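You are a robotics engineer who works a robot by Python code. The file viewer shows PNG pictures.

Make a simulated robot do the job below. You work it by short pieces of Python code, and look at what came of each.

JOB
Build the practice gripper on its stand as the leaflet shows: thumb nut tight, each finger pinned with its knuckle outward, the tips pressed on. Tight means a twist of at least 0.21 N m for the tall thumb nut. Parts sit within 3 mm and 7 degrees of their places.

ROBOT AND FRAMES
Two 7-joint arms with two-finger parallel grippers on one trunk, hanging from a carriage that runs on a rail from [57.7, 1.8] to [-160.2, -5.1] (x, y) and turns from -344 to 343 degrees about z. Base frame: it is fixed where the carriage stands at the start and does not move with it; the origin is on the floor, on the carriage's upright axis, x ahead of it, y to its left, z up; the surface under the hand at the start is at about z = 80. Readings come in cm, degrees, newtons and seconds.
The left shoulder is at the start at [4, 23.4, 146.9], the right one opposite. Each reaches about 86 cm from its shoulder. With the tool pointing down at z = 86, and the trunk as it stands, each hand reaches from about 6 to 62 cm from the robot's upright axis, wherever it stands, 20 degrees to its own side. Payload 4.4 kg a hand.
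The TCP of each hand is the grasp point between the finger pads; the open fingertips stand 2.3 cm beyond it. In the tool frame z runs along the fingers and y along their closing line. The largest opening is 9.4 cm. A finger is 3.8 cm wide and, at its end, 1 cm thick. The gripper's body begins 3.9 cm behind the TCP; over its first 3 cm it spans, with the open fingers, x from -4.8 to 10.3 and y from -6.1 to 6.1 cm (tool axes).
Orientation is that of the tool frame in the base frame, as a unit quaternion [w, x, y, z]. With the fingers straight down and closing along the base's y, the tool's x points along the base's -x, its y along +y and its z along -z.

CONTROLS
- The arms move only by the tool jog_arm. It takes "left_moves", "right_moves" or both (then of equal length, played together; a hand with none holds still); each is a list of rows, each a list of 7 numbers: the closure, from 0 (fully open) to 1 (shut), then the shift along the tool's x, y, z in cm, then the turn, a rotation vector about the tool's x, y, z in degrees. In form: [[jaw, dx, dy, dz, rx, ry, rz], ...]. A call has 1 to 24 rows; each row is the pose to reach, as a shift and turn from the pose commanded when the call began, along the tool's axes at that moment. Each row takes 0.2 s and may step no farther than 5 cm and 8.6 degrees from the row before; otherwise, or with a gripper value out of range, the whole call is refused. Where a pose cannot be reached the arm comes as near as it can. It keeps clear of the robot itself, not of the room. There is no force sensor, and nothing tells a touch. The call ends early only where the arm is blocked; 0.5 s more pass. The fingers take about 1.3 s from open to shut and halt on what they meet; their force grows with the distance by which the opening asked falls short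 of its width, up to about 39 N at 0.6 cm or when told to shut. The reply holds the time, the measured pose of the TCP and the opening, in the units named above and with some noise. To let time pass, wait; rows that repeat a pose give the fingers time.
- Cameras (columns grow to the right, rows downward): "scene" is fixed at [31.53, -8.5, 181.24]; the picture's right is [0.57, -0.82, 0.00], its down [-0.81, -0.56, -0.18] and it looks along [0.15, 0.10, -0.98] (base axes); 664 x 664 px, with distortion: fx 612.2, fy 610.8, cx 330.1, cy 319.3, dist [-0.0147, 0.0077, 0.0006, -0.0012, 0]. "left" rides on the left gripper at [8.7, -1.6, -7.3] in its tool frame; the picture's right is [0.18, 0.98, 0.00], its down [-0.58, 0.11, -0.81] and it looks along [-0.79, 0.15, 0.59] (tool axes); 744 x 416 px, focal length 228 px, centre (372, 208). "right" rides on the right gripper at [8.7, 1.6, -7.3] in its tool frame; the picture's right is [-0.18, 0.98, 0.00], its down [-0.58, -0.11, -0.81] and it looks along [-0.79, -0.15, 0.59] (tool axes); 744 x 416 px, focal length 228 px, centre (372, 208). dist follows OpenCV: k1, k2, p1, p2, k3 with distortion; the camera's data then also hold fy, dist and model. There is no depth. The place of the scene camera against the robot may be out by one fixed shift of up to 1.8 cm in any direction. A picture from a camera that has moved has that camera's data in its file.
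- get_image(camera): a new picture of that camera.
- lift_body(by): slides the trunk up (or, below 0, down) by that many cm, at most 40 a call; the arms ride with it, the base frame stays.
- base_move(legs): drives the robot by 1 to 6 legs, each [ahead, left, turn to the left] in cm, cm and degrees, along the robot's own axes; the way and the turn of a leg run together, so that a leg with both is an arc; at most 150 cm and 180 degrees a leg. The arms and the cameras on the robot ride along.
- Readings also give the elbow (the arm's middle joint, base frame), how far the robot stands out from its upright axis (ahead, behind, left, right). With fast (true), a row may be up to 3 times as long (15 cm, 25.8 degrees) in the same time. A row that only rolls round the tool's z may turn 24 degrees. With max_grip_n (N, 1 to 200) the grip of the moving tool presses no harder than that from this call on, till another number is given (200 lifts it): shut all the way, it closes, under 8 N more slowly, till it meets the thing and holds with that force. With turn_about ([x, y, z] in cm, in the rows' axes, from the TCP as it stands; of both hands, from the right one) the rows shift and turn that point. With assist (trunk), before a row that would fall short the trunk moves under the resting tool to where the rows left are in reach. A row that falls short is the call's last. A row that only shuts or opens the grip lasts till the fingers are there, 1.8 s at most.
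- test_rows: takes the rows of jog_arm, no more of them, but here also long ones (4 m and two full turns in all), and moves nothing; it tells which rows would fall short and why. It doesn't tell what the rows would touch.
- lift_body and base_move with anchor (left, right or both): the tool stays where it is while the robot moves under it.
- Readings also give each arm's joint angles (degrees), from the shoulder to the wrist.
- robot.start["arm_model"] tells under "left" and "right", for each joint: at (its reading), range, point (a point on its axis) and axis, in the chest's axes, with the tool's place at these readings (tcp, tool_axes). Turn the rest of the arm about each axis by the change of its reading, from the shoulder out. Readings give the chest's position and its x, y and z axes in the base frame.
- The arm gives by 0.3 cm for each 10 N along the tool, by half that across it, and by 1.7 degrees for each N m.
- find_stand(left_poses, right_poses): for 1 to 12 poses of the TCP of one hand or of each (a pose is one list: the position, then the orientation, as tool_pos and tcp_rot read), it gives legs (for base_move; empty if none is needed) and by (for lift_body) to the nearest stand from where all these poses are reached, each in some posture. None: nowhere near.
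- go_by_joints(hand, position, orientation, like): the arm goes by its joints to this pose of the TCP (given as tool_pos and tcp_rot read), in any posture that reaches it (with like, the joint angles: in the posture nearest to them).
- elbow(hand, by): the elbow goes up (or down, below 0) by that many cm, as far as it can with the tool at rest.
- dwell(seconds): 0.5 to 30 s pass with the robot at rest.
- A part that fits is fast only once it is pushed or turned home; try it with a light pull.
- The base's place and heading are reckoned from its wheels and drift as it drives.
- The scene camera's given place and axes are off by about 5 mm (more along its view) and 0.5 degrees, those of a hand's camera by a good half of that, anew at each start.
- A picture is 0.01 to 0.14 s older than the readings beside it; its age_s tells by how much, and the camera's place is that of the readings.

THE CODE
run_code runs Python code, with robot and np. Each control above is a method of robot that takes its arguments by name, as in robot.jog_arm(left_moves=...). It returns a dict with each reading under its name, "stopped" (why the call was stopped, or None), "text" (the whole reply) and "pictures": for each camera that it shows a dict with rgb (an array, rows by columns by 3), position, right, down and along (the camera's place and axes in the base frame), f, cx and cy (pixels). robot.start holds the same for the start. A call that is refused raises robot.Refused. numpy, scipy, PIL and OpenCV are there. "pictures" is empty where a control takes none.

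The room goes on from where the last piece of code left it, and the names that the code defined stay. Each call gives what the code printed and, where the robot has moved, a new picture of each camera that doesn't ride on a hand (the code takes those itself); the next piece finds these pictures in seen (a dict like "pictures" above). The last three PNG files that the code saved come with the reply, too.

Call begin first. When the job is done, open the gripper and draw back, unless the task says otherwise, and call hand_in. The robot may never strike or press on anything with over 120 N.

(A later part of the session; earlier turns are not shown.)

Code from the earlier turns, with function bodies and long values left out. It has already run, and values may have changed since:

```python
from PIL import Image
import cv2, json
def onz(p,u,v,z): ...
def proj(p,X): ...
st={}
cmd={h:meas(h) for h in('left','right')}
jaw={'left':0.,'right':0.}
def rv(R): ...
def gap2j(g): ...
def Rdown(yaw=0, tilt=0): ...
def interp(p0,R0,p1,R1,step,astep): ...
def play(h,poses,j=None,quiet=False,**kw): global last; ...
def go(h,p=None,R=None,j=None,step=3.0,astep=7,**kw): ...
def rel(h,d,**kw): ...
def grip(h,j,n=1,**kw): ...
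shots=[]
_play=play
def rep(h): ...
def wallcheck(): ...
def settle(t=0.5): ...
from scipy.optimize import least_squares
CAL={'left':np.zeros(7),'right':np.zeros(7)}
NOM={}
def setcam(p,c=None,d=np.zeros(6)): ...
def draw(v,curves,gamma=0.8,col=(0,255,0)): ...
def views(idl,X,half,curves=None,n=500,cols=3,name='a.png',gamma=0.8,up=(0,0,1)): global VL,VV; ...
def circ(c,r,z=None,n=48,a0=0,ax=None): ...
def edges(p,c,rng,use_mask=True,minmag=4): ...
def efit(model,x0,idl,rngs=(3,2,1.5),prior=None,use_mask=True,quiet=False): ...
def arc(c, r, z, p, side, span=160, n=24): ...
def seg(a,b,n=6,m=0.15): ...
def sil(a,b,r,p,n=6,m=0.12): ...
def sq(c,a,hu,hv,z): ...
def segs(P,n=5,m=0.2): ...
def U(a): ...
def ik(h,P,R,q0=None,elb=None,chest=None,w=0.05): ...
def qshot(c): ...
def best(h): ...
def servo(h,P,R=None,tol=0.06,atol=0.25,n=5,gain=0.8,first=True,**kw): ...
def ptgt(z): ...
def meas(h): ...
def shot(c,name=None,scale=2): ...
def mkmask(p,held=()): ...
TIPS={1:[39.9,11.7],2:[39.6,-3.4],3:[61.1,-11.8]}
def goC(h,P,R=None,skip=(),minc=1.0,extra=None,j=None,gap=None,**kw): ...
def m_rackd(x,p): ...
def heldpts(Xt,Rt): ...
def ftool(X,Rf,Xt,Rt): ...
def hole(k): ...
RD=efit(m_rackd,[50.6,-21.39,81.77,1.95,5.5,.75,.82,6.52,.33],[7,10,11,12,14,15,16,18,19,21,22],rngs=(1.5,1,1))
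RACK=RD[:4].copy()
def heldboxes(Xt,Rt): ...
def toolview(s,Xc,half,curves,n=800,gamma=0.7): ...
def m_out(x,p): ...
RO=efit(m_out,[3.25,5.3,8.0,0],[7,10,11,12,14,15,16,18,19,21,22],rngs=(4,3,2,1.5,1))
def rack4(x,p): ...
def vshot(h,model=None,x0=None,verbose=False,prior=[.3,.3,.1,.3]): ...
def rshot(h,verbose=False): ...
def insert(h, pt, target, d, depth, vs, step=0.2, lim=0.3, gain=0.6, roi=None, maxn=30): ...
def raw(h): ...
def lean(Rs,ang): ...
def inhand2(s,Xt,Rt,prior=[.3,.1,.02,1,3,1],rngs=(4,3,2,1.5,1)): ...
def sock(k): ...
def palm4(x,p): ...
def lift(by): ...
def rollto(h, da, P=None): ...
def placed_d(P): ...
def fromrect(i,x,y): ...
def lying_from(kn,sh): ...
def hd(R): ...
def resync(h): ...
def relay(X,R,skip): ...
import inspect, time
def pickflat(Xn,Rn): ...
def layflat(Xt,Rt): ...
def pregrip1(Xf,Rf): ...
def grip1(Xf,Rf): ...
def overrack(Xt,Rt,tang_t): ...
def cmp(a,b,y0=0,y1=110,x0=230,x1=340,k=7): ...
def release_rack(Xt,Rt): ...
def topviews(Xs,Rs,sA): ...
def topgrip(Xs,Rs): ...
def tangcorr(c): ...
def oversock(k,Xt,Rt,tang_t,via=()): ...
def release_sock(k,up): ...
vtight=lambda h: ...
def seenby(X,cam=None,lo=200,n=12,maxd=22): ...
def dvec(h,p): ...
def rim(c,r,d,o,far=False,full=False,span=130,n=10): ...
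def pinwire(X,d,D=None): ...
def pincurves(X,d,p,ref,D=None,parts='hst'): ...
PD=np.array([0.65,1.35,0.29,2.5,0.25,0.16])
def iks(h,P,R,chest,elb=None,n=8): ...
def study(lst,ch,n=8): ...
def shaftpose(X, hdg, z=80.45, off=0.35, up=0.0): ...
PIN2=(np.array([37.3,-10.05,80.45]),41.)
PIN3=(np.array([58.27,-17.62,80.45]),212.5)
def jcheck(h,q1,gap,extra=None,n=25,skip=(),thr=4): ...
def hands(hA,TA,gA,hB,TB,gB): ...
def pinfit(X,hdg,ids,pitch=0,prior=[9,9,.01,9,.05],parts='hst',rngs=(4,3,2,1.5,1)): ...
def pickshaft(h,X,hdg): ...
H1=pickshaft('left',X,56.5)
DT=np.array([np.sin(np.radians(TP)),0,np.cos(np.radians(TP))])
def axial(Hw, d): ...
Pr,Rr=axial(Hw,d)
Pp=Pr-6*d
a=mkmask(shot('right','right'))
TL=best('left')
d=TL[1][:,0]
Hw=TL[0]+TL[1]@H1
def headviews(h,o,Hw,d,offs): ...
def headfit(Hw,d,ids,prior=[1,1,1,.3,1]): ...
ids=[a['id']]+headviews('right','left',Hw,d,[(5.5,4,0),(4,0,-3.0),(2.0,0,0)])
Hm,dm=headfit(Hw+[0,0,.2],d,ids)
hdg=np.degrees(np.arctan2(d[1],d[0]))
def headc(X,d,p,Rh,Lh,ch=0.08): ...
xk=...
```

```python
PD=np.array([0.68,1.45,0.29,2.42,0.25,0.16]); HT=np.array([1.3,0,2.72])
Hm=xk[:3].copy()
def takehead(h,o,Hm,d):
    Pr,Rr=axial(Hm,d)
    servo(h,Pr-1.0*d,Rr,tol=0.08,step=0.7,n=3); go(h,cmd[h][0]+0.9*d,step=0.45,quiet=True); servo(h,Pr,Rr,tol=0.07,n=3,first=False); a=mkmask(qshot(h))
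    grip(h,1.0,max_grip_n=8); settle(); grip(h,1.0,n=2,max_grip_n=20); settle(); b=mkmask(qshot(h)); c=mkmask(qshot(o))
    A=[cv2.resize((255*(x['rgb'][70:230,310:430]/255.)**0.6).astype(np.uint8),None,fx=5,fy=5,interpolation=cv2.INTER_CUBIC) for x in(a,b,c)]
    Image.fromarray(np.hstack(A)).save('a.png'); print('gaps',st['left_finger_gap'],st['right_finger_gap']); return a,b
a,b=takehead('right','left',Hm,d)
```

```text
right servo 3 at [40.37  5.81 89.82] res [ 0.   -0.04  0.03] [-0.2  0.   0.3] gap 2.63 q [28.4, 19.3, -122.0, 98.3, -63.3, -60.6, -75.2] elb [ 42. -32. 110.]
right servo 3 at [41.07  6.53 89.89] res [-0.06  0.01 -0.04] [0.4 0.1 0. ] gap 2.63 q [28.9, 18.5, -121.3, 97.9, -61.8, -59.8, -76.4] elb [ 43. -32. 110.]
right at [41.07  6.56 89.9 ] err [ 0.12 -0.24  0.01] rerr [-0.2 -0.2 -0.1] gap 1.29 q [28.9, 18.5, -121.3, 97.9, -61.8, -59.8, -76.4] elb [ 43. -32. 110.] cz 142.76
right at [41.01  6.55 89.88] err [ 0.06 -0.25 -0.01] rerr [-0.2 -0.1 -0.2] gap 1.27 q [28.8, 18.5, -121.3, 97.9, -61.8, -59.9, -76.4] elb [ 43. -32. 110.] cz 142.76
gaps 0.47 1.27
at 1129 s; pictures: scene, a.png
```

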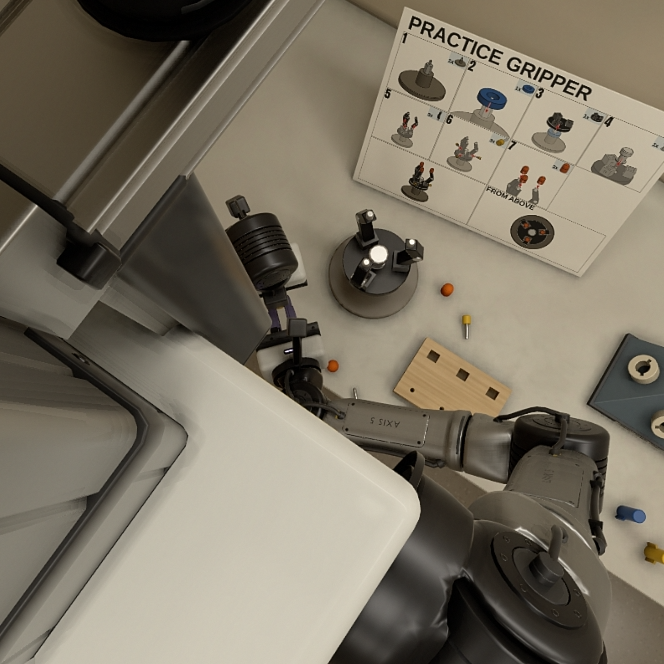

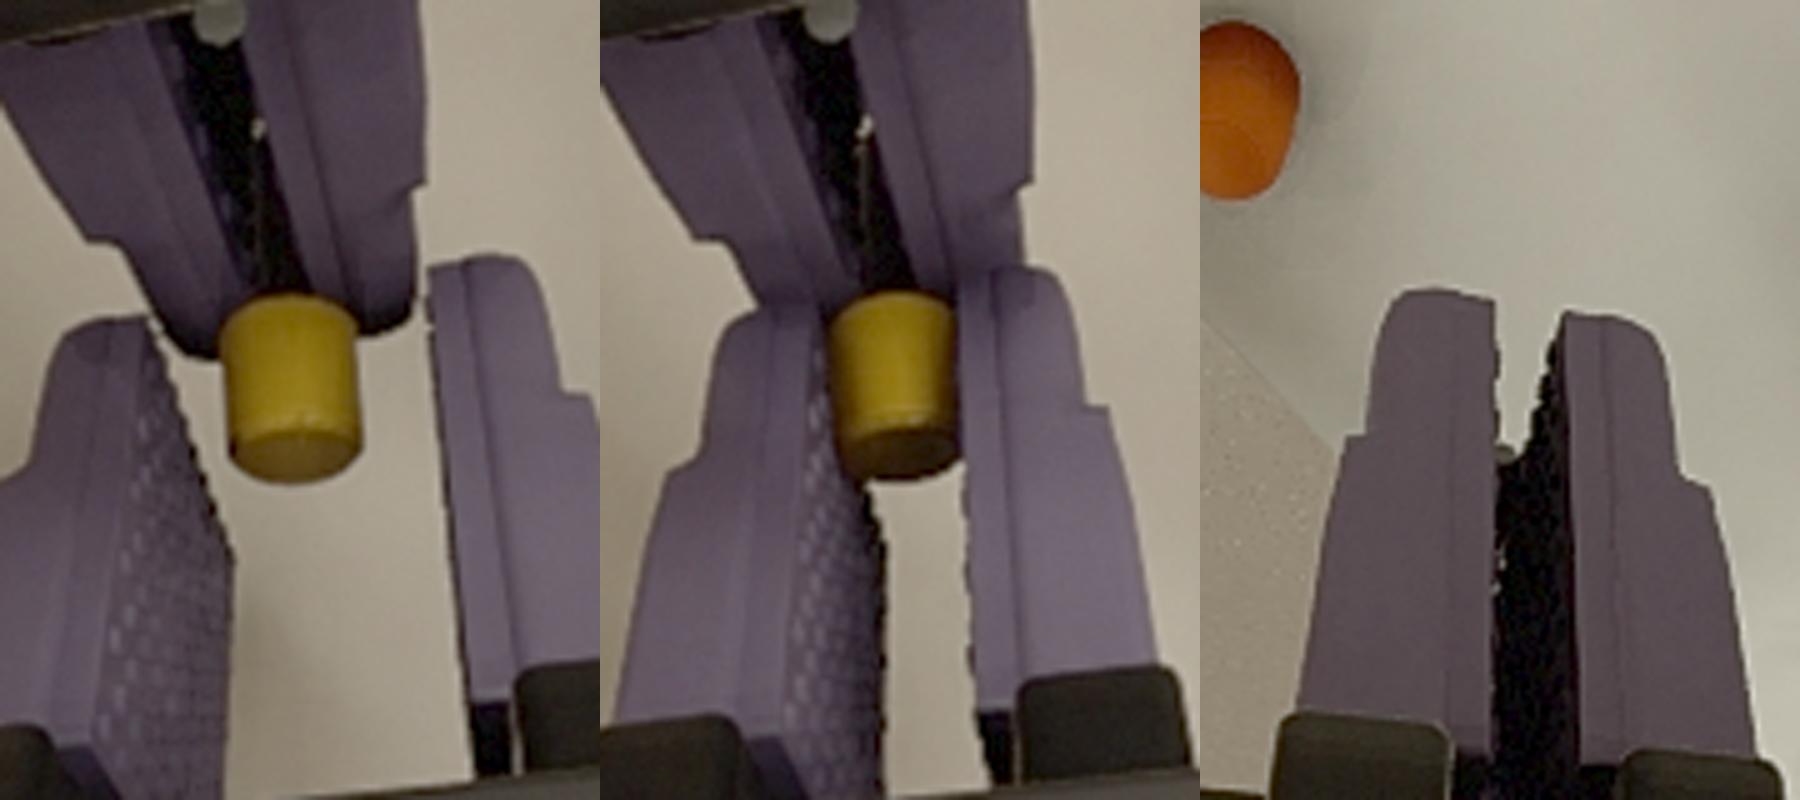

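```python
def letgo(o,h,d):
    grip(o,gap2j(2.4),n=4,max_grip_n=10); settle(); grip(h,1.0,n=2,max_grip_n=30); resync(o); rel(o,4.0*d+[0,0,1.0],step=1); settle()
    return mkmask(qshot(h)),mkmask(qshot(o))
r,l=letgo('left','right',d); wallcheck()
P,R=r['T']; Hh=b['T'][1].T@(Hm-b['T'][0]); Dh=b['T'][1].T@d; print(Hh.round(2),Dh.round(3),DT.round(3))
views([r['id'],l['id']],P+R@(Hh+Dh*0.8),3,pinwire(P+R@Hh,R@Dh),n=700,gamma=0.6)
for P_,yaw,t in(((47,13,93.5),-90,40),((46,13,94),-75,35),((46,13,95),-70,30),((46,12,96),-65,25)):
    R_=Rdown(yaw,t); print(P_,yaw,t,ik('left',np.array(P_,float),R_,elb=(1,24)),(np.array(P_)+R_@[8.7,-1.6,-7.3]).round(1))
```

```text
left at [43.98 10.1  91.91] err [ 0.32 -0.02  0.03] rerr [-0.  -0.  -0.1] gap 1.85 q [-20.1, 6.7, -31.0, 118.4, -4.8, -97.7, -99.6] elb [ 16.  27. 107.] cz 142.76
right at [41.07  6.56 89.9 ] err [ 0.12 -0.23  0.01] rerr [-0.1 -0.1 -0.3] gap 2.46 q [28.8, 18.5, -121.2, 97.9, -61.8, -59.9, -76.3] elb [ 43. -32. 110.] cz 142.76
left at [45.33 11.83 92.57] err [-1.21 -1.33 -0.35] rerr [-1.4  1.  -0.1] gap 1.7 q [-18.8, 7.6, -27.7, 119.3, -0.5, -99.4, -101.9] elb [ 16.  28. 107.] cz 142.77
OFF TARGET , 1.0]]
left at [45.33 11.83 92.57] err [-1.21 -1.33 -0.35] rerr [-1.4  1.  -0.1] gap 1.7 q [-18.8, 7.6, -27.7, 119.3, -0.5, -99.4, -101.9] elb [ 16.  28. 107.] cz 142.77
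Traceback (most recent call last):
  File "code142", line 3, in letgo
    grip(o,gap2j(2.4),n=4,max_grip_n=10); settle(); grip(h,1.0,n=2,max_grip_n=30); resync(o); rel(o,4.0*d+[0,0,1.0],step=1); settle()
                                                                                              ~~~^^^^^^^^^^^^^^^^^^^^^^^^^^
  File "code4", line 42, in rel
    def rel(h,d,**kw): return go(h,cmd[h][0]+np.array(d,float),**kw)
                              ~~^^^^^^^^^^^^^^^^^^^^^^^^^^^^^^^^^^^^
  File "code4", line 41, in go
    return play(h,interp(p0,R0,p,R,step,astep),j,**kw)
  File "code67", line 8, in play
    print('OFF TARGET',last['text'].split('chest axes')[1][60:]); rep(h); raise Stop()
                                                                          ^^^^^^^^^^^^
Stop
at 1138 s; pictures: scene
```

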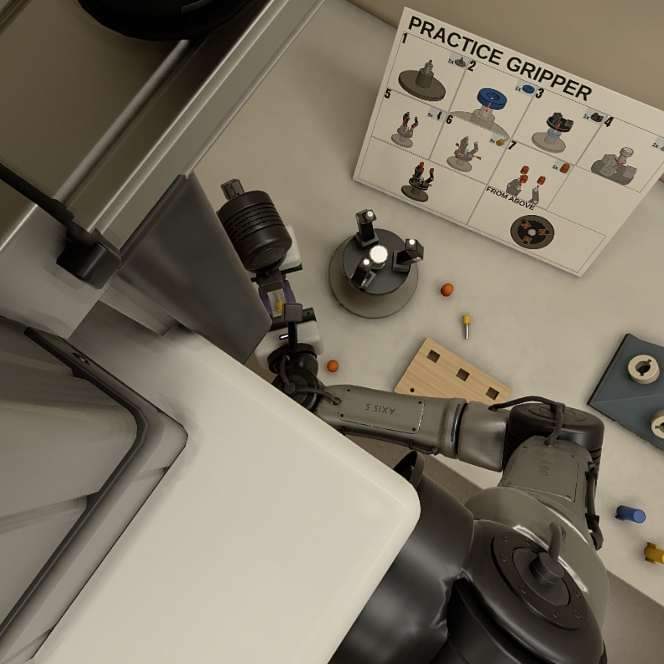

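```python
print(last['text'])
for h in cmd: print(h,'cmd',cmd[h][0].round(2),'meas',meas(h)[0].round(2),jaw[h])
r=shot('right'); l=shot('left'); s=shot('scene')
A=[cv2.resize((255*(x['rgb'][20:260,290:450]/255.)**0.6).astype(np.uint8),None,fx=4,fy=4,interpolation=cv2.INTER_CUBIC) for x in(r,l)]
A.append(cv2.resize((255*(s['rgb'][240:360,240:320]/255.)**0.6).astype(np.uint8),None,fx=8,fy=8,interpolation=cv2.INTER_CUBIC))
Image.fromarray(np.hstack(A)).save('a.png')
```

```text
clock: 1137.6
left_tool_pos: [45.35, 11.91, 92.64]
left_tcp_rot: [0.008, 0.908, 0.42, -0.013]
left_finger_gap: 1.7
left_joint angles: [-18.8, 7.6, -27.7, 119.3, -0.5, -99.4, -101.9]
left_elbow: [16.42, 27.56, 106.65]
right_tool_pos: [42.35, 8.12, 90.4]
right_tcp_rot: [-0.243, 0.739, 0.347, 0.523]
right_finger_gap: 2.46
right_joint angles: [29.6, 16.7, -120.0, 97.1, -60.3, -59.1, -77.0]
right_elbow: [43.18, -30.76, 110.27]
left joints allow a turn about the tool's z of: [170.0, -50.0]
trunk travel left (down, up): [-56.6, 20.4]
robot x, y, heading: [22.63, 0.71, -0.1]
stands out: [29.8, 12.7, 34.0, 39.1]
chest position: [22.29, 0.77, 142.77]
chest axes: [[1.0, 0.0026, 0.0001], [-0.0026, 1.0, 0.0], [-0.0001, 0.0, 1.0]]
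left cmd [46.54 13.16 92.92] meas [45.33 11.83 92.57] 0.7446808510638299
right cmd [40.95  6.8  89.89] meas [42.31  8.21 90.48] 1.0
shot 558 right
shot 559 left
shot 560 scene
at 1140 s; pictures: a.png
```

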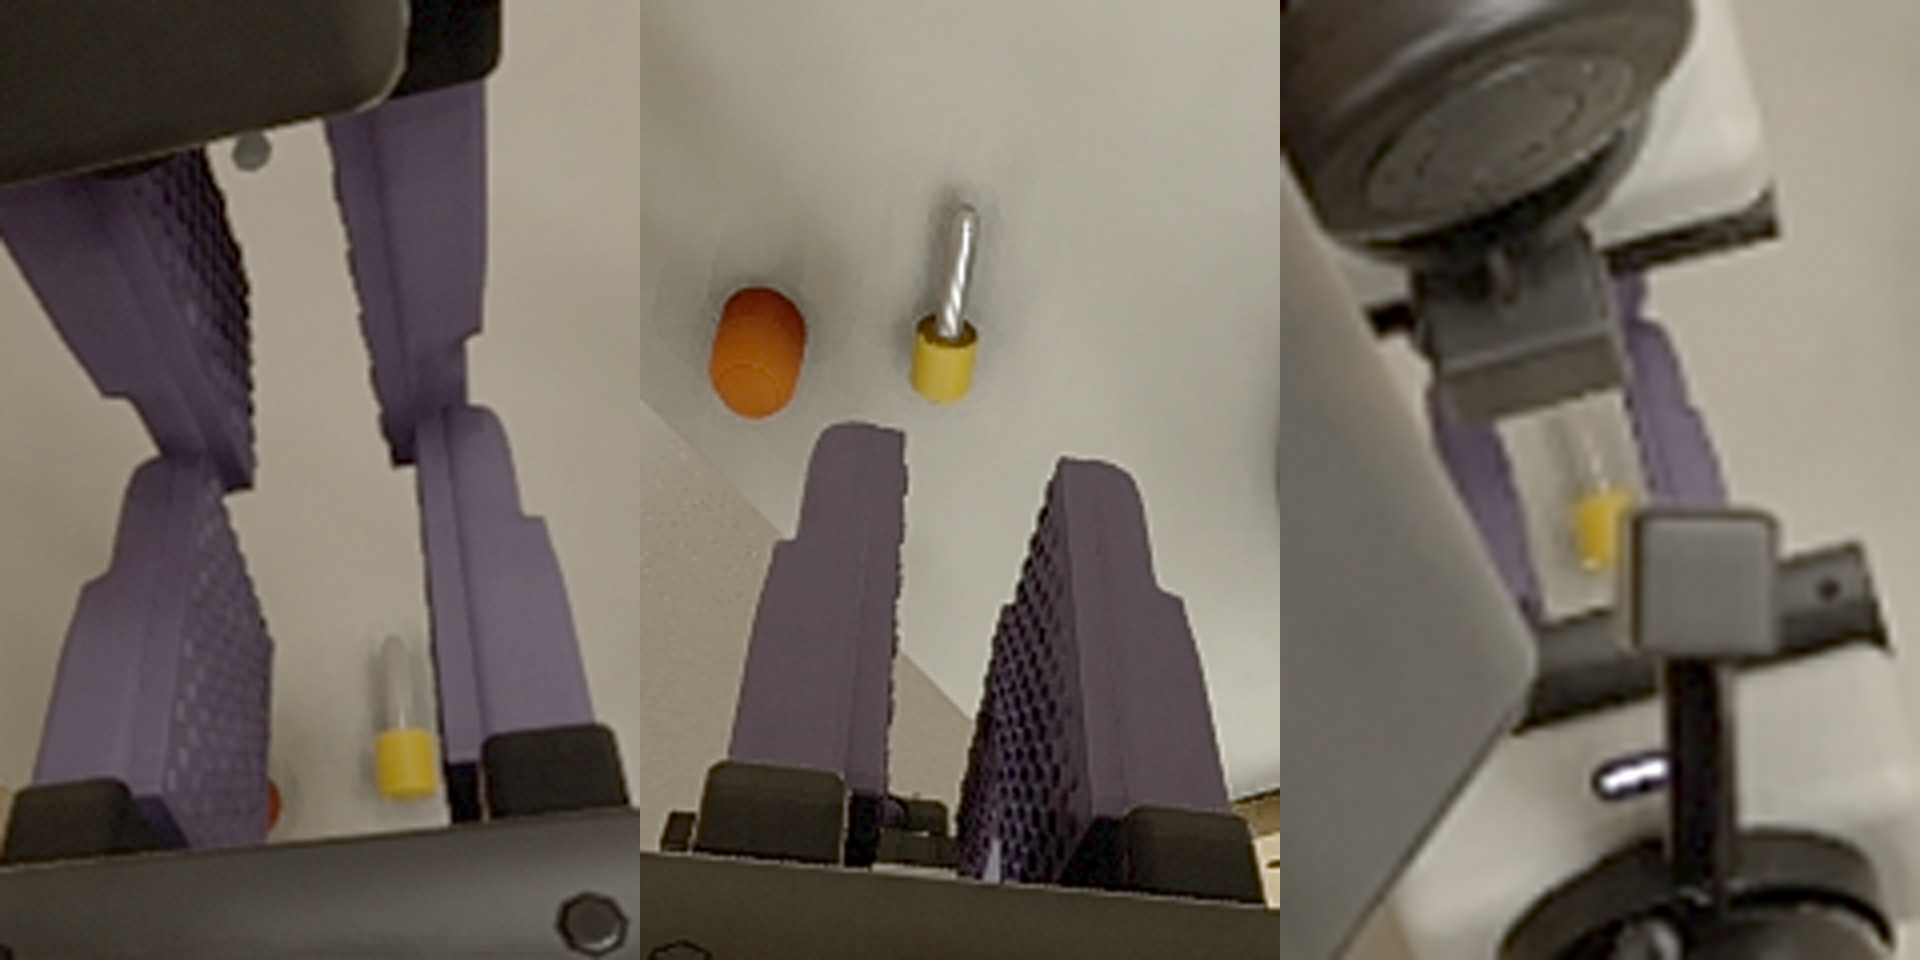

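```python
_play('left',interp(*cmd['left'],np.array([43.98,10.1,91.92]),cmd['left'][1],0.7,7)); settle()
print('right lag',(meas('right')[0]-cmd['right'][0]).round(2))
_play('right',[cmd['right']]*5,gap2j(5.0),max_grip_n=20); settle()
r=shot('right')
rel('right',-4*d,step=1); settle(); rep('left'); rep('right')
r2=shot('right'); l=mkmask(shot('left','left'))
A=[cv2.resize((255*(x['rgb'][0:240,290:450]/255.)**0.6).astype(np.uint8),None,fx=4,fy=4,interpolation=cv2.INTER_CUBIC) for x in(r,r2)]
Image.fromarray(np.hstack(A)).save('a.png')
```

```text
left at [43.88 10.15 91.97] err [-0.1   0.05  0.05] rerr [-0.2 -0.   0.1] gap 1.7 q [-20.3, 6.7, -30.8, 118.6, -4.7, -97.6, -99.6] elb [ 16.  27. 107.] cz 142.77
right lag [-0.05 -0.28 -0.03]
right at [41.04  6.49 89.85] err [ 0.09 -0.31 -0.04] rerr [ 0.1 -0.3 -0.1] gap 5.04 q [28.8, 18.6, -121.3, 97.7, -62.4, -59.7, -75.9] elb [ 42. -32. 110.] cz 142.77
shot 561 right
right at [38.36  3.51 89.78] err [-0.03 -0.22 -0.1 ] rerr [ 0.2 -0.3 -0.2] gap 5.04 q [26.8, 22.3, -123.1, 100.2, -66.6, -61.6, -75.2] elb [ 41. -34. 110.] cz 142.77
left at [43.78 10.13 91.92] err [-0.2   0.03 -0.  ] rerr [-0. -0. -0.] gap 2.38 q [-20.4, 6.7, -31.0, 118.5, -5.0, -97.5, -99.6] elb [ 16.  27. 107.] cz 142.77
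right at [38.43  3.59 89.83] err [ 0.03 -0.14 -0.05] rerr [ 0.2 -0.4 -0.1] gap 5.04 q [26.9, 22.2, -123.1, 100.2, -66.6, -61.6, -75.3] elb [ 41. -34. 110.] cz 142.77
shot 562 right
shot 563 left
at 1148 s; pictures: scene, left.png, a.png
```

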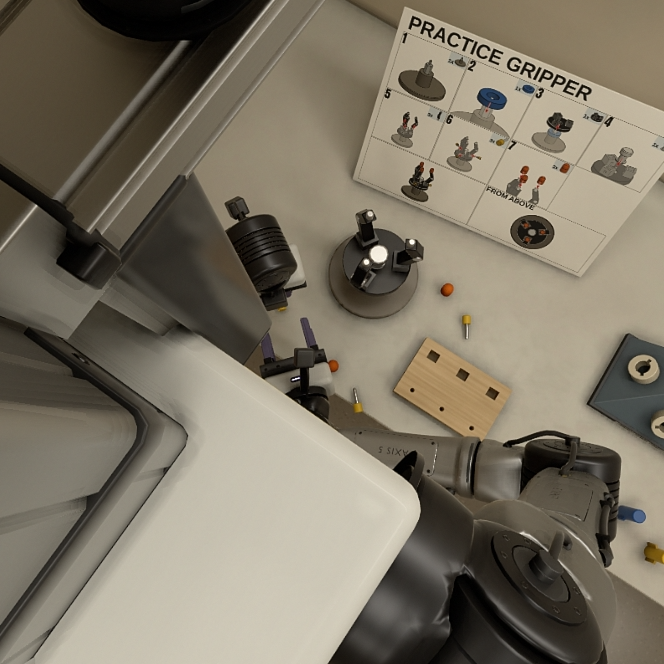

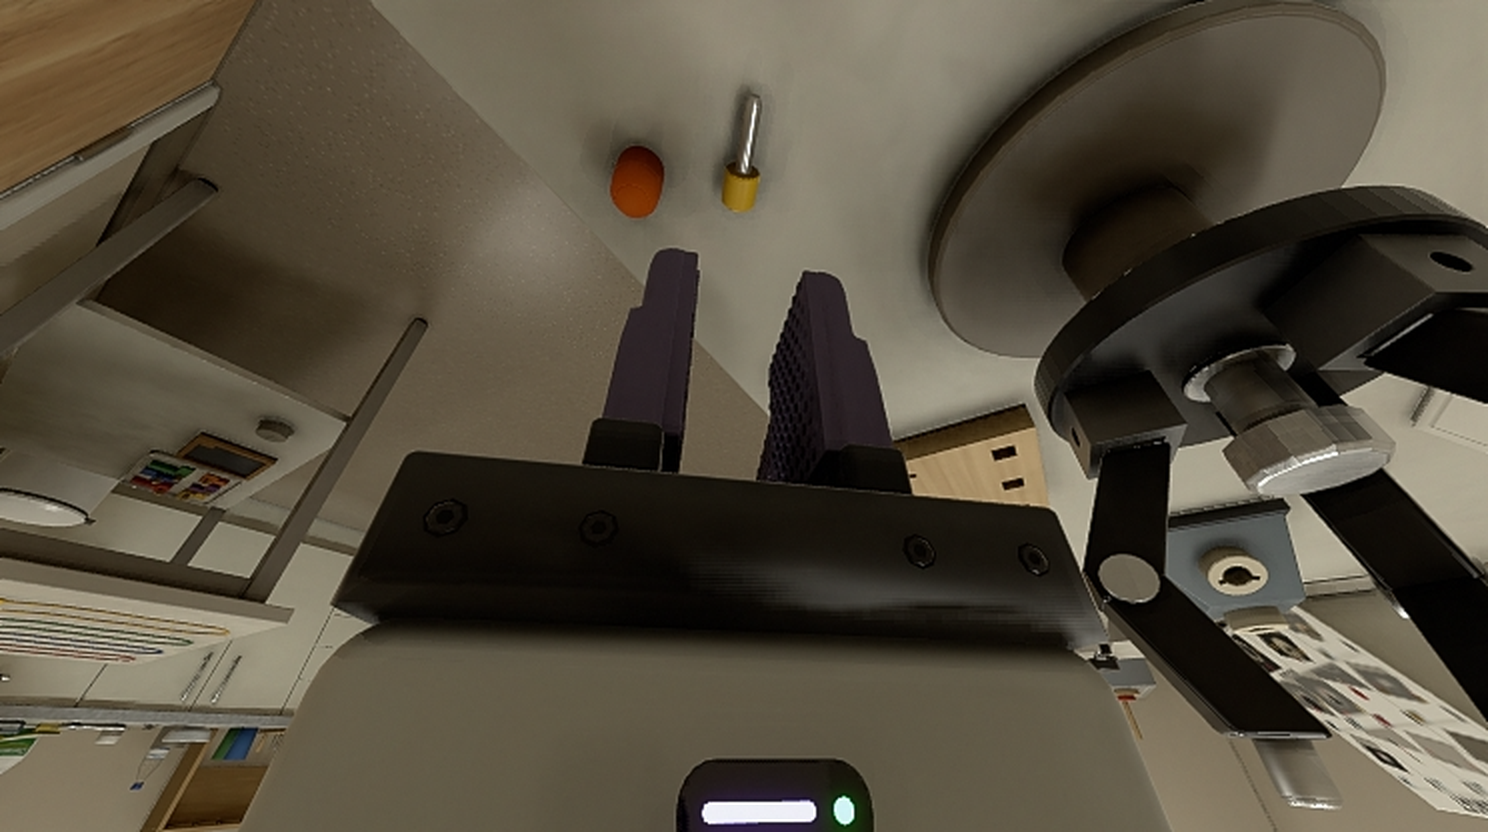

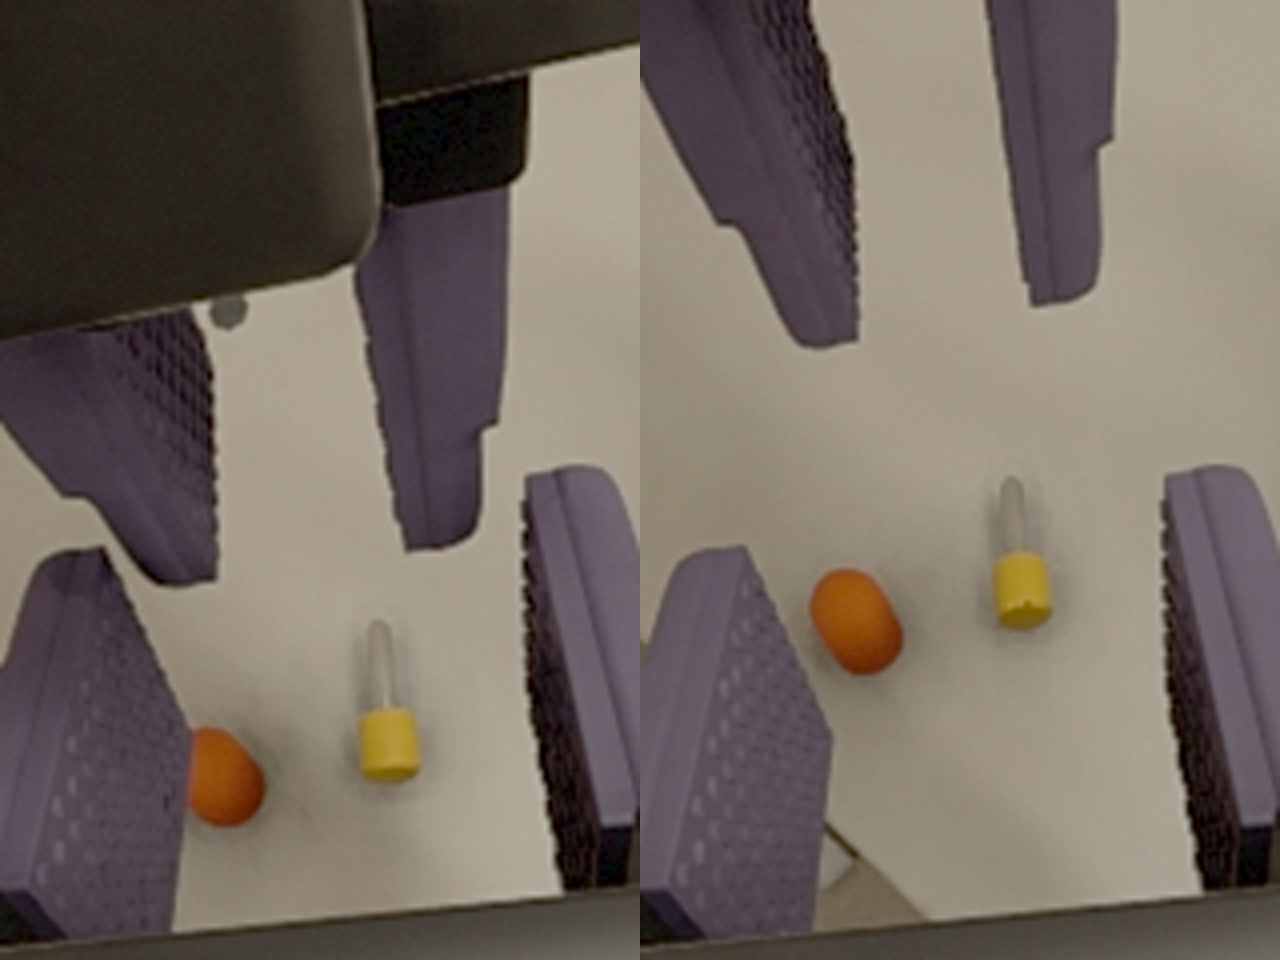

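```python
TLb=shots[557]['T']; TRb=b['T']; print(b['id'],shots[557]['cam'])
for pt in([2.0,0.6,2.35],[1.3,0,2.35],HT):
    print(pt,'in left frame',(TLb[1].T@(TRb[0]+TRb[1]@np.array(pt)-TLb[0])).round(2))
# left pad edge as the right camera sees it
g=0.47/2; E=[TLb[0]+seg([-1.8,s*g,2.35],[-1.8,s*g,-1],4,0)@TLb[1].T for s in(1,-1)]+[TLb[0]+seg([-1.8,-1.3,2.35],[-1.8,1.3,2.35],4,0)@TLb[1].T]
PD=np.array([0.65,1.35,0.29,2.5,0.25,0.16])
views([551,552,553,554,555],TLb[0]+TLb[1]@H1,2.5,E+pinwire(TLb[0]+TLb[1]@H1,TLb[1][:,0]),n=380,cols=5,gamma=0.6,name='b.png')
X0=onz(l,370,88,80.45); X1=onz(l,377,47,80.45); hdg=np.degrees(np.arctan2(*(X1-X0)[1::-1])); print(X0,hdg)
mkmask(r2); x=pinfit(X0,hdg,[l['id'],r2['id']],parts='ht',prior=[9,9,.01,1,.05])
views([l['id'],r2['id']],x[:3],4.5,pinwire(x[:3],dvec(x[3],x[4]))+[circ([*TIPS[1][:2],79.8],0.95)],n=600)
```

```text
556 left
[2.0, 0.6, 2.35] in left frame [-1.73  0.6   0.97]
[1.3, 0, 2.35] in left frame [-1.98  0.    1.63]
[1.3  0.   2.72] in left frame [-1.63  0.    1.76]
[43.50858507  9.51955264 80.45      ] 50.244156130580166
fit [43.71   9.745 80.527 50.584 -0.   ] n 57 med 0.26
at 1148 s; pictures: b.png, a.png
```

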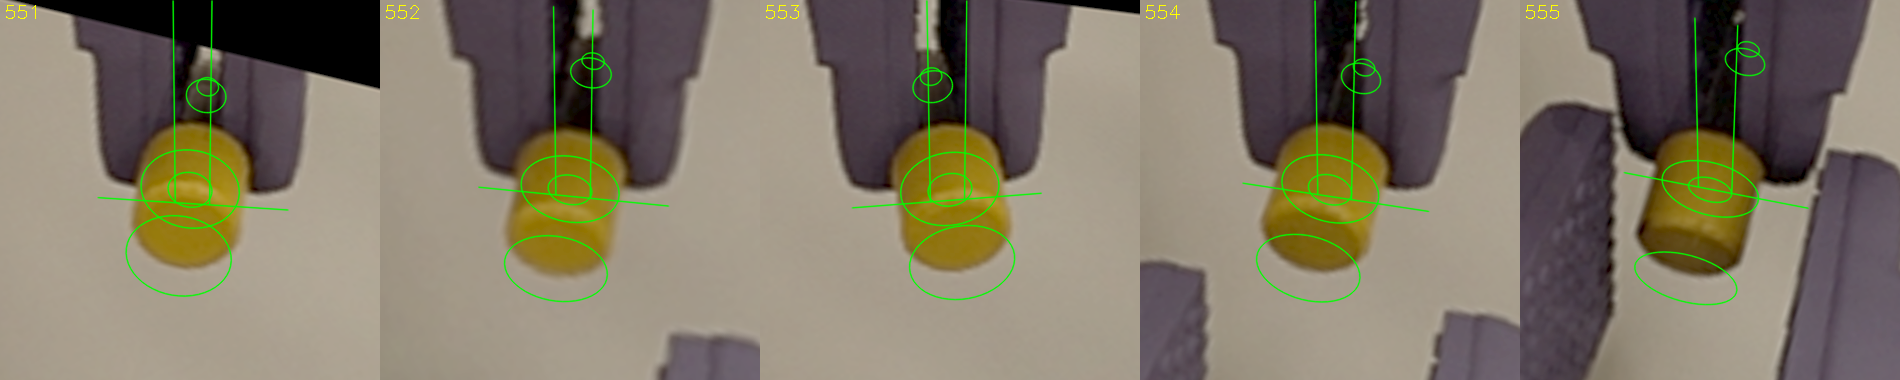

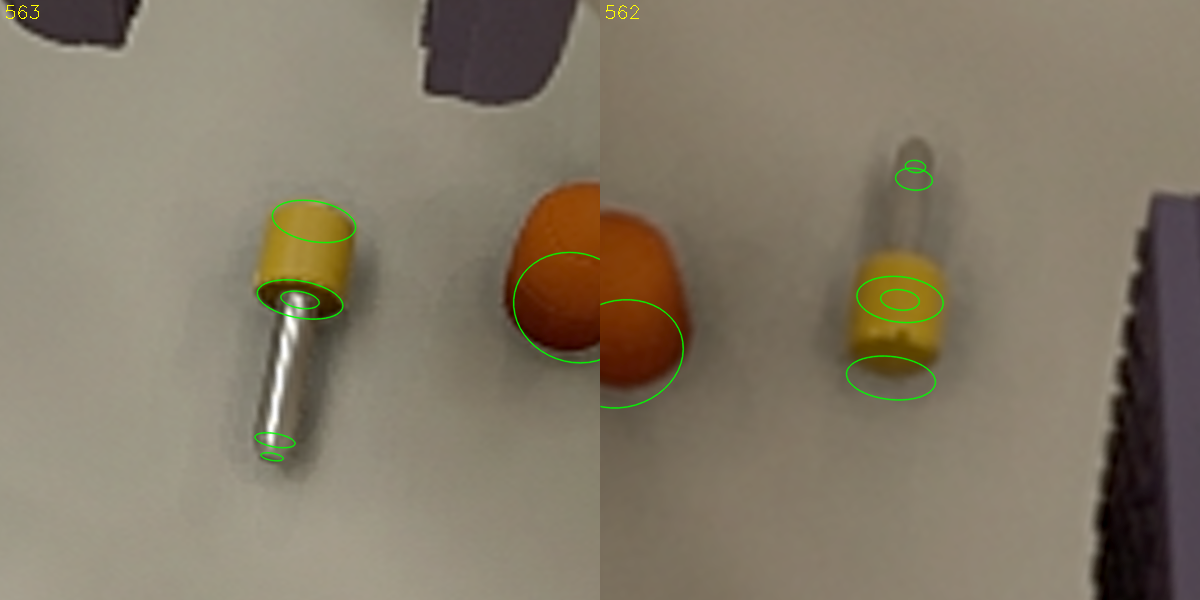

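```python
print(RACK,RD,RO)
BASE=None
def basec(x,p): return [arc(x[:2],x[2],x[3],p,-1,150,30)]
cand=[i for i,s_ in enumerate(shots) if i>=395 and s_.get('cam')=='right' and 'T' in s_]
sel=[]
for i in cand:
    s_=shots[i]; T=s_.get('T0',s_['T'])
    if any(np.linalg.norm(T[0]-shots[j].get('T0',shots[j]['T'])[0])<1.5 and np.linalg.norm(rv(T[1]@shots[j]['T'][1].T))<10 for j in sel): continue
    uv=proj(s_,np.array([hole(k) for k in range(3)]+[hole(k)-U(RACK[3])*6.49 for k in range(3)])); dd=(np.array([hole(1)])-s_['position'])@s_['along']
    n=((uv[:,0]>5)&(uv[:,0]<739)&(uv[:,1]>5)&(uv[:,1]<411)).sum()
    if n>=1 and dd[0]>3: sel.append(i)
print([(i,round(np.degrees(np.arccos(-shots[i]['T'][1][2,2])))) for i in sel])
W=[]
for i in sel:
    s_=shots[i]; I=draw(s_,rack4(RACK,None)); cv2.putText(I,str(i),(4,18),0,0.6,(255,255,0),1); W.append(cv2.resize(I,(465,260)))
while len(W)%4: W.append(W[0]*0)
Image.fromarray(np.vstack([np.hstack(W[k:k+4]) for k in range(0,len(W),4)])).save('a.png')
```

```text
[ 50.57701793 -21.39933904  81.77263345   1.89671142] [ 50.57701793 -21.39933904  81.77263345   1.89671142   5.49663087   0.73569778   0.82619147   6.49293358   0.32511933] [ 3.20782074  5.39150749  7.9788352  -0.01235318]
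[(395, 0), (397, 0), (398, 0), (399, 0), (401, 0), (402, 37), (403, 37), (404, 37), (407, 57), (428, 57), (432, 57), (433, 15), (434, 0), (435, 5), (436, 6), (441, 1), (455, 0), (468, 1), (470, 0), (471, 0), (472, 0), (506, 5), (544, 10), (551, 70), (552, 70), (562, 70)]
at 1148 s; pictures: a.png
```

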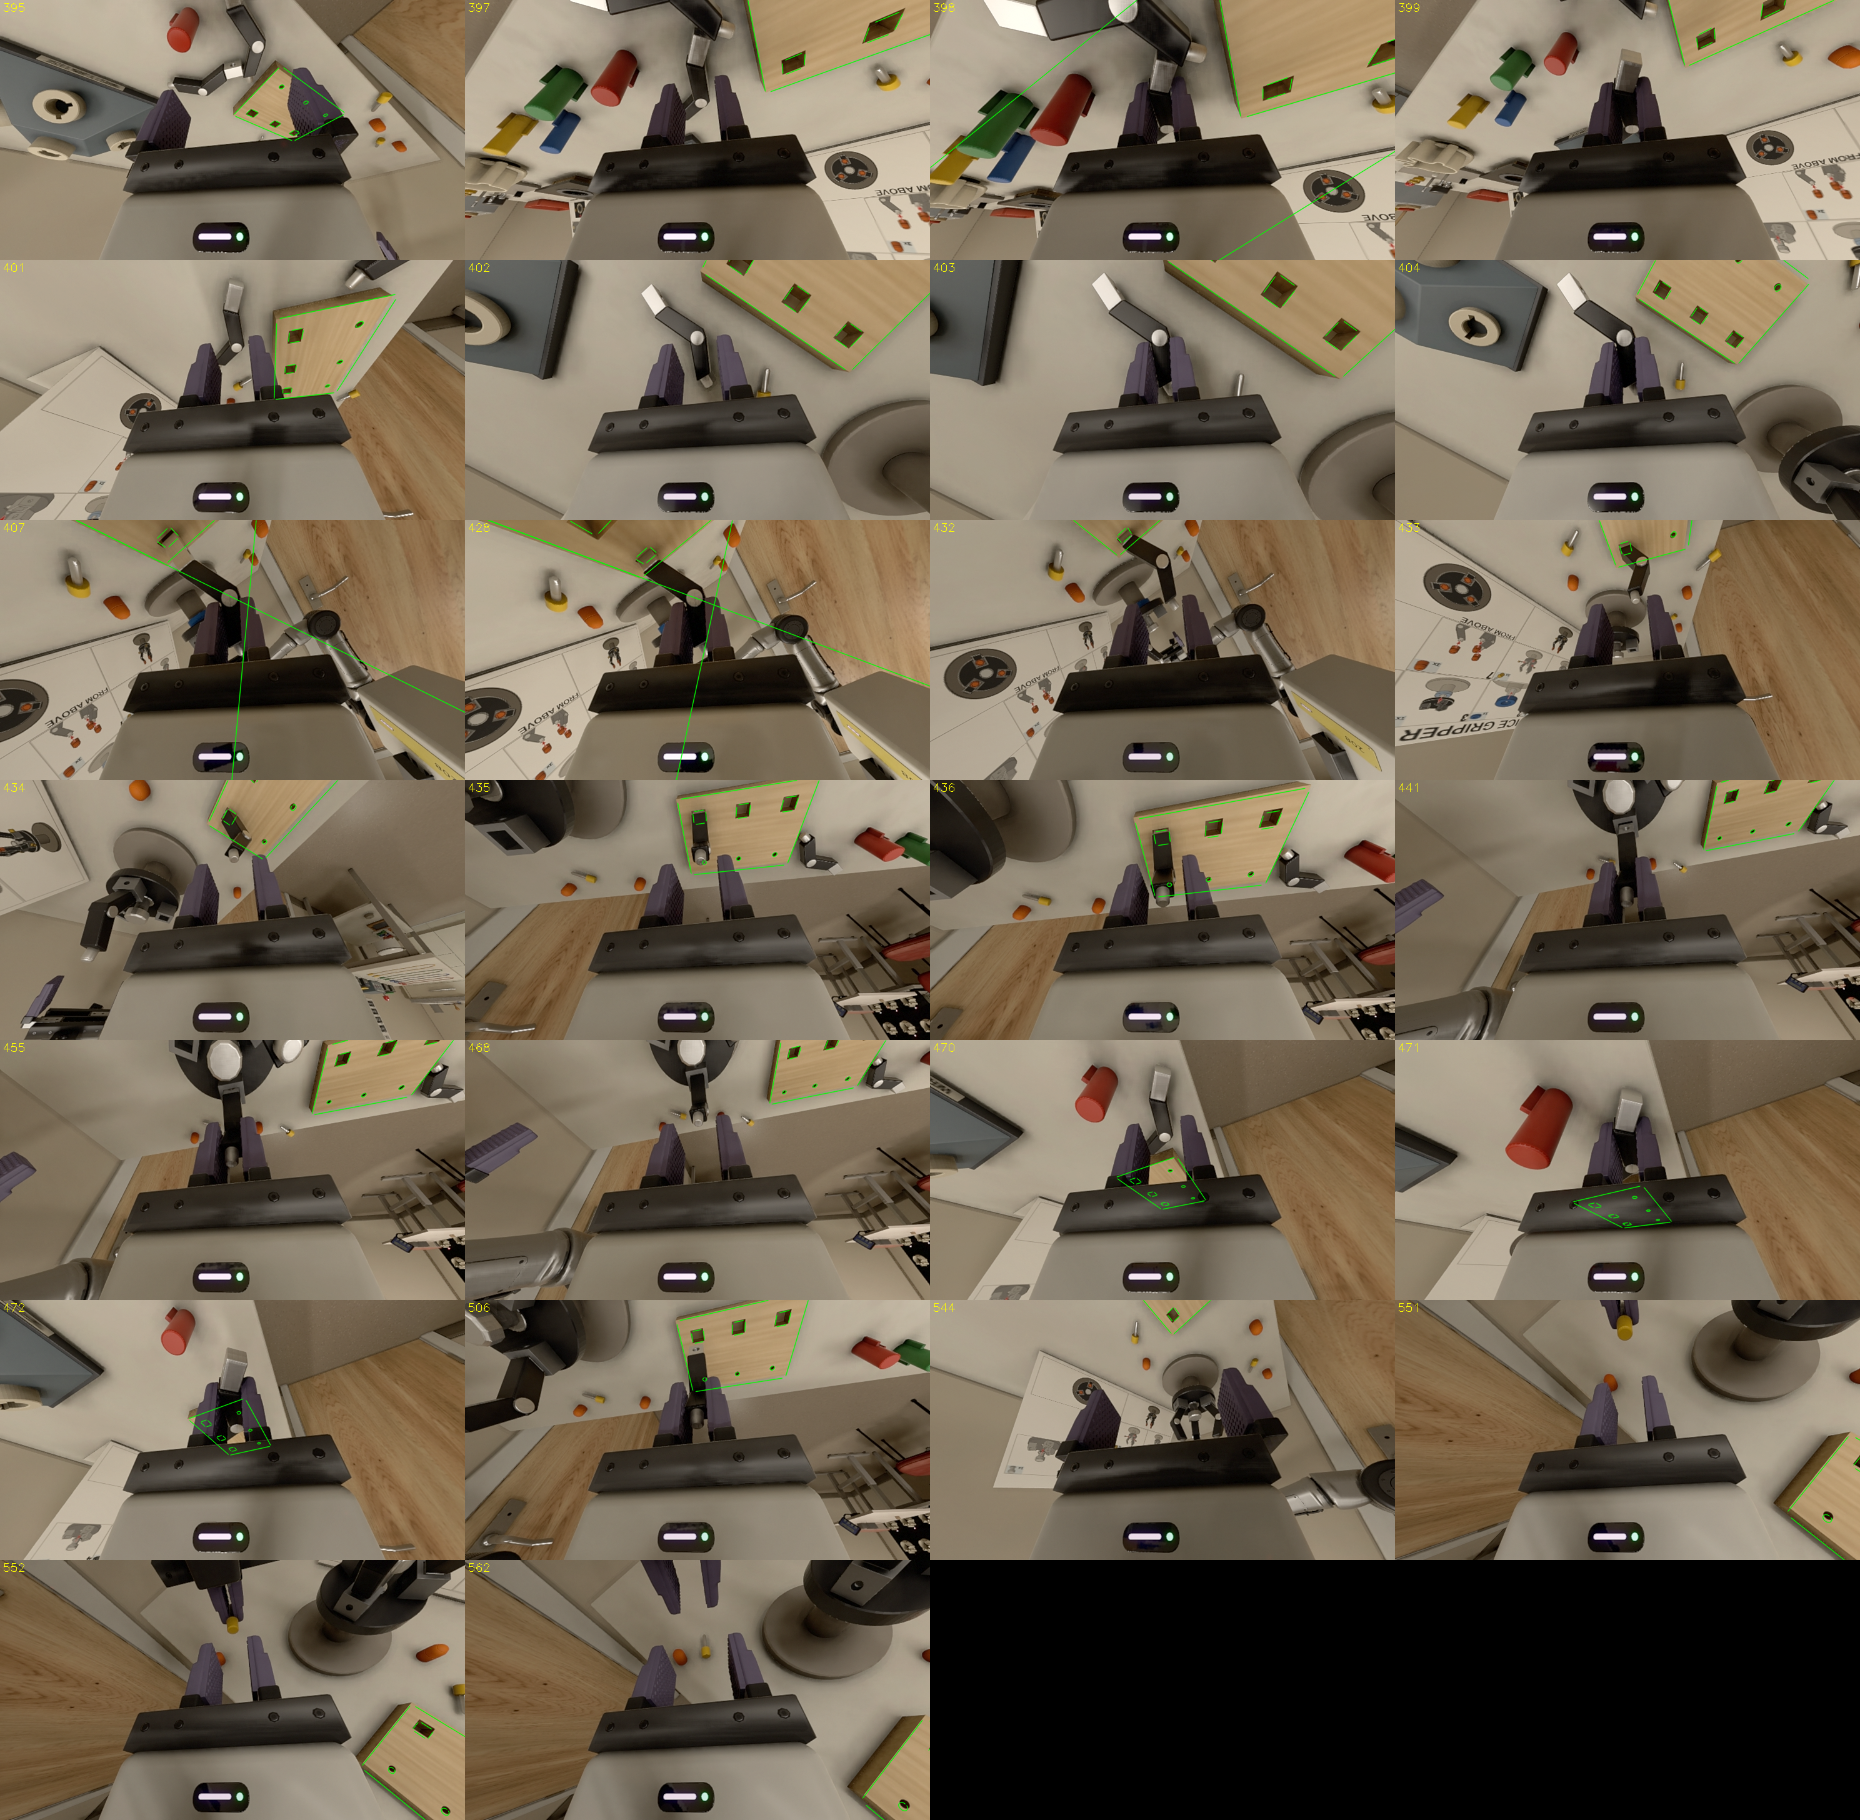

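```python
TIPPROF=np.array([(0,0.93),(1.4,0.95),(1.9,0.88),(2.3,0.72),(2.6,0.5),(2.78,0.2)])
def tippts(c,prof=None): return np.vstack([circ([c[0],c[1],c[2]+z],r,n=24) for z,r in (TIPPROF if prof is None else prof)])
def hullc(uv):
    H=cv2.convexHull(np.float32(uv)); m=cv2.moments(H); return np.array([m['m10'],m['m01']])/m['m00'],m['m00'],H[:,0]
def blob(p,P,kind):
    if ((P-p['position'])@p['along']).min()<3: return None
    c,A,H=hullc(proj(p,P)); x0,y0=np.floor(H.min(0)-9).astype(int); x1,y1=np.ceil(H.max(0)+9).astype(int)
    if x0<-5 or y0<-5 or x1>749 or y1>421 or A<60: return None
    x0=max(x0,0);y0=max(y0,0); I=cv2.resize(p['rgb'][y0:y1,x0:x1],None,fx=4,fy=4,interpolation=cv2.INTER_CUBIC).astype(float)
    s=(I[...,0]-I[...,2])/(I[...,0]+I[...,2]+8); hue=I[...,1]/(I[...,0]+1)
    m=((s>0.48)&((hue<0.6) if kind=='o' else (hue>0.6))).astype(np.uint8); n,lab,stt,cen=cv2.connectedComponentsWithStats(m)
    if n<2: return None
    k=1+stt[1:,4].argmax(); ys,xs=np.nonzero(lab==k); c2,A2,H2=hullc(np.c_[xs,ys]); c2=(c2+.5)/4-.5+[x0,y0]; A2/=16
    if stt[k,4]/16<0.85*A2 or xs.min()==0 or ys.min()==0 or xs.max()==m.shape[1]-1 or ys.max()==m.shape[0]-1: return None
    return c2-c,A2/A
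def holeshift(p,cs):
    P=np.vstack(cs)
    if ((P-p['position'])@p['along']).min()<3: return None
    q=dict(p); t=np.zeros(2)
    for rg in(4,2,1.2):
        q['cx']=371.5+t[0]; q['cy']=207.5+t[1]; E=[edges(q,c,rg) for c in cs]; ok=np.concatenate([e[2] for e in E])
        if ok.mean()<0.85: return None
        nn=np.vstack([e[1] for e in E])[ok]; r=((np.vstack([e[0] for e in E])-proj(q,P))[ok]*nn).sum(1)
        s=least_squares(lambda y:nn@y[:2]-r,np.zeros(2),loss='cauchy',f_scale=.4); t+=s.x
    return (t,1.0) if np.median(np.abs(s.fun))<0.45 else None
FE={}
for k in(1,2,3): FE['tip%d'%k]=('o',np.r_[TIPS[k][:2],79.8],lambda X:tippts(X),np.array([0,0,1.3]))
FE['pin3']=('y',PIN3[0],lambda X:np.vstack(pinwire(X,dvec(PIN3[1],0))[:2]),-0.67*U(PIN3[1])); FE['pin2']=('y',PIN2[0],lambda X:np.vstack(pinwire(X,dvec(PIN2[1],0))[:2]),-0.67*U(PIN2[1]))
for k in range(3):
    FE['sq%d'%k]=('h',hole(k),lambda X:segs(sq(X*[1,1,0],RACK[3],RD[5],RD[6],X[2]),5,.15),np.zeros(3)); FE['ro%d'%k]=('h',hole(k)-U(RACK[3])*RD[7],lambda X:[circ(X,RD[8],n=14)[:-1]],np.zeros(3))
use=[]
for i,s_ in enumerate(shots):
    if i<394 or 'T' not in s_ or 558<=i<=560: continue
    T=s_.get('T0',s_['T'])
    if any(shots[j]['cam']==s_['cam'] and np.linalg.norm(T[0]-TT[j][0])<0.9 and np.linalg.norm(rv(T[1]@TT[j][1].T))<5 and i-j<25 for j in use): continue
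    TT=globals().setdefault('TT',{}); TT[i]=T; use.append(i)
OB=[]
for i in use:
    p=dict(shots[i]); p['T']=TT[i]; setcam(p); mkmask(p)
    for nm,(kind,X,f,c0) in FE.items():
        r=holeshift(p,f(X)) if kind=='h' else blob(p,f(X),kind)
        if r is not None and 0.75<r[1]<1.25:
            uv=np.ravel(proj(p,X+c0))+r[0]
            if p['mask'][max(int(uv[1])-9,0):int(uv[1])+10,max(int(uv[0])-9,0):int(uv[0])+10].min()>0: OB.append((i,nm,uv,r[1]))
print(len(use),len(OB)); 
for nm in FE: print(nm,[(i,round(a,2)) for i,n_,uv,a in OB if n_==nm] if nm[0] in 'tp' else len([1 for o in OB if o[1]==nm]))
```

```text
55 139
tip1 [(395, 0.84), (407, 0.81), (425, 0.78), (432, 0.79), (435, 0.9), (436, 0.9), (438, 0.88), (479, 0.83), (493, 0.79), (497, 0.78), (500, 0.8), (503, 0.9), (504, 0.91), (506, 0.88), (544, 0.84), (546, 0.98), (547, 0.96), (548, 0.96), (553, 0.98), (557, 0.97)]
tip2 [(395, 0.85), (396, 0.85), (433, 0.85), (434, 0.85), (438, 0.9), (469, 0.86), (501, 0.85), (502, 0.84), (503, 0.91), (506, 0.9), (543, 0.85), (544, 0.87)]
tip3 [(407, 0.87), (425, 0.87), (432, 0.86), (433, 0.87), (479, 0.88), (493, 0.88), (497, 0.88), (500, 0.85), (501, 0.88), (544, 0.83), (552, 0.92)]
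pin3 [(401, 0.79), (404, 0.93), (433, 0.86), (474, 0.78), (477, 0.93), (501, 0.86), (544, 0.78)]
pin2 [(395, 1.09), (401, 1.23), (474, 1.24)]
sq0 19
ro0 10
sq1 14
ro1 10
sq2 17
ro2 16
at 1148 s; pictures: none, as the robot has not moved
```

```python
def ba3(OB,free=np.ones(7),pri=0.5,verbose=True):
    names=sorted({o[1] for o in OB}); ids_=sorted({o[0] for o in OB}); n=len(ids_)
    X0=np.array([FE[k][1]+FE[k][3] for k in names]); G={i:([names.index(o[1]) for o in OB if o[0]==i],np.array([o[2] for o in OB if o[0]==i]),np.array([0.3 if FE[o[1]][0]=='h' else 0.6 for o in OB if o[0]==i])) for i in ids_}
    def res(x,split=False):
        c={'left':CAL['left']+x[:7]*free,'right':CAL['right']+x[7:14]*free}; D=x[14:14+6*n].reshape(n,6); X=X0+x[14+6*n:].reshape(-1,3); out=[]
        for k,i in enumerate(ids_):
            p=dict(cam=shots[i]['cam'],T=TT[i]); setcam(p,c[p['cam']],D[k]); out.append((np.atleast_2d(proj(p,X[G[i][0]]))-G[i][1])/G[i][2][:,None])
        if split: return out,D,X
        r=np.concatenate([o.ravel() for o in out]); r=np.sign(r)*np.sqrt(2*(np.sqrt(1+r*r)-1))
        return np.concatenate([r,x[:14]/np.tile([pri,pri,pri,.2,.2,.2,.3],2),(D/np.array([.045]*3+[.07]*3)).ravel(),x[14+6*n:]/3])
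    s=least_squares(res,np.zeros(14+6*n+3*len(names)),max_nfev=12); o,D,X=res(s.x,True); C=np.linalg.inv(s.jac.T@s.jac)
    print('cost',s.cost.round(1),'dL',(s.x[:7]*free).round(2),'dR',(s.x[7:14]*free).round(2),'\nsd',np.sqrt(np.diag(C))[:14].round(2))
    for h,k in(('left',0),('right',7)): print(h,'tool shift',(NOM[h][1]@(s.x[k:k+3]*free[:3])).round(2))
    if verbose:
        for k,nm in enumerate(names): print(nm,X[k].round(2),(X[k]-X0[k]).round(2))
        print([(i,D[k,:3].round(2).tolist()) for k,i in enumerate(ids_) if np.linalg.norm(D[k,:3])>0.09])
    return s.x[:14]*np.tile(free,2),dict(zip(names,X))
t0=time.time(); ba3(OB,np.zeros(7),verbose=False); dx,FX=ba3(OB,np.array([1,1,1,1,1,1,0.])); print(time.time()-t0)
```

```text
cost 96.6 dL [0. 0. 0. 0. 0. 0. 0.] dR [0. 0. 0. 0. 0. 0. 0.] 
sd [0.5 0.5 0.5 0.2 0.2 0.2 0.3 0.5 0.5 0.5 0.2 0.2 0.2 0.3]
left tool shift [0. 0. 0.]
right tool shift [0. 0. 0.]
cost 60.1 dL [-0.08  0.05 -0.25 -0.14  0.15 -0.02  0.  ] dR [ 0.01  0.15 -0.08  0.07  0.02  0.05  0.  ] 
sd [0.07 0.08 0.07 0.1  0.09 0.09 0.3  0.02 0.03 0.02 0.07 0.05 0.04 0.3 ]
left tool shift [ 0.15 -0.11 -0.19]
right tool shift [-0.02  0.01 -0.17]
pin2 [ 36.72 -10.46  80.64] [-0.07  0.03  0.19]
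pin3 [ 58.92 -17.13  80.6 ] [0.08 0.13 0.15]
ro0 [ 43.98 -16.09  81.94] [0.07 0.03 0.17]
ro1 [ 44.15 -21.59  81.93] [0.06 0.03 0.16]
ro2 [ 44.32 -27.09  81.93] [0.05 0.02 0.16]
sq0 [ 50.47 -15.87  81.95] [0.07 0.04 0.17]
sq1 [ 50.64 -21.37  81.93] [0.07 0.03 0.15]
sq2 [ 50.82 -26.88  81.93] [0.06 0.01 0.15]
tip1 [39.99 11.6  81.29] [ 0.09 -0.1   0.19]
tip2 [40.02 -3.44 81.33] [ 0.42 -0.04  0.23]
tip3 [ 61.26 -11.75  81.28] [0.16 0.05 0.18]
[]
23.186938762664795
at 1148 s; pictures: none, as the robot has not moved
```

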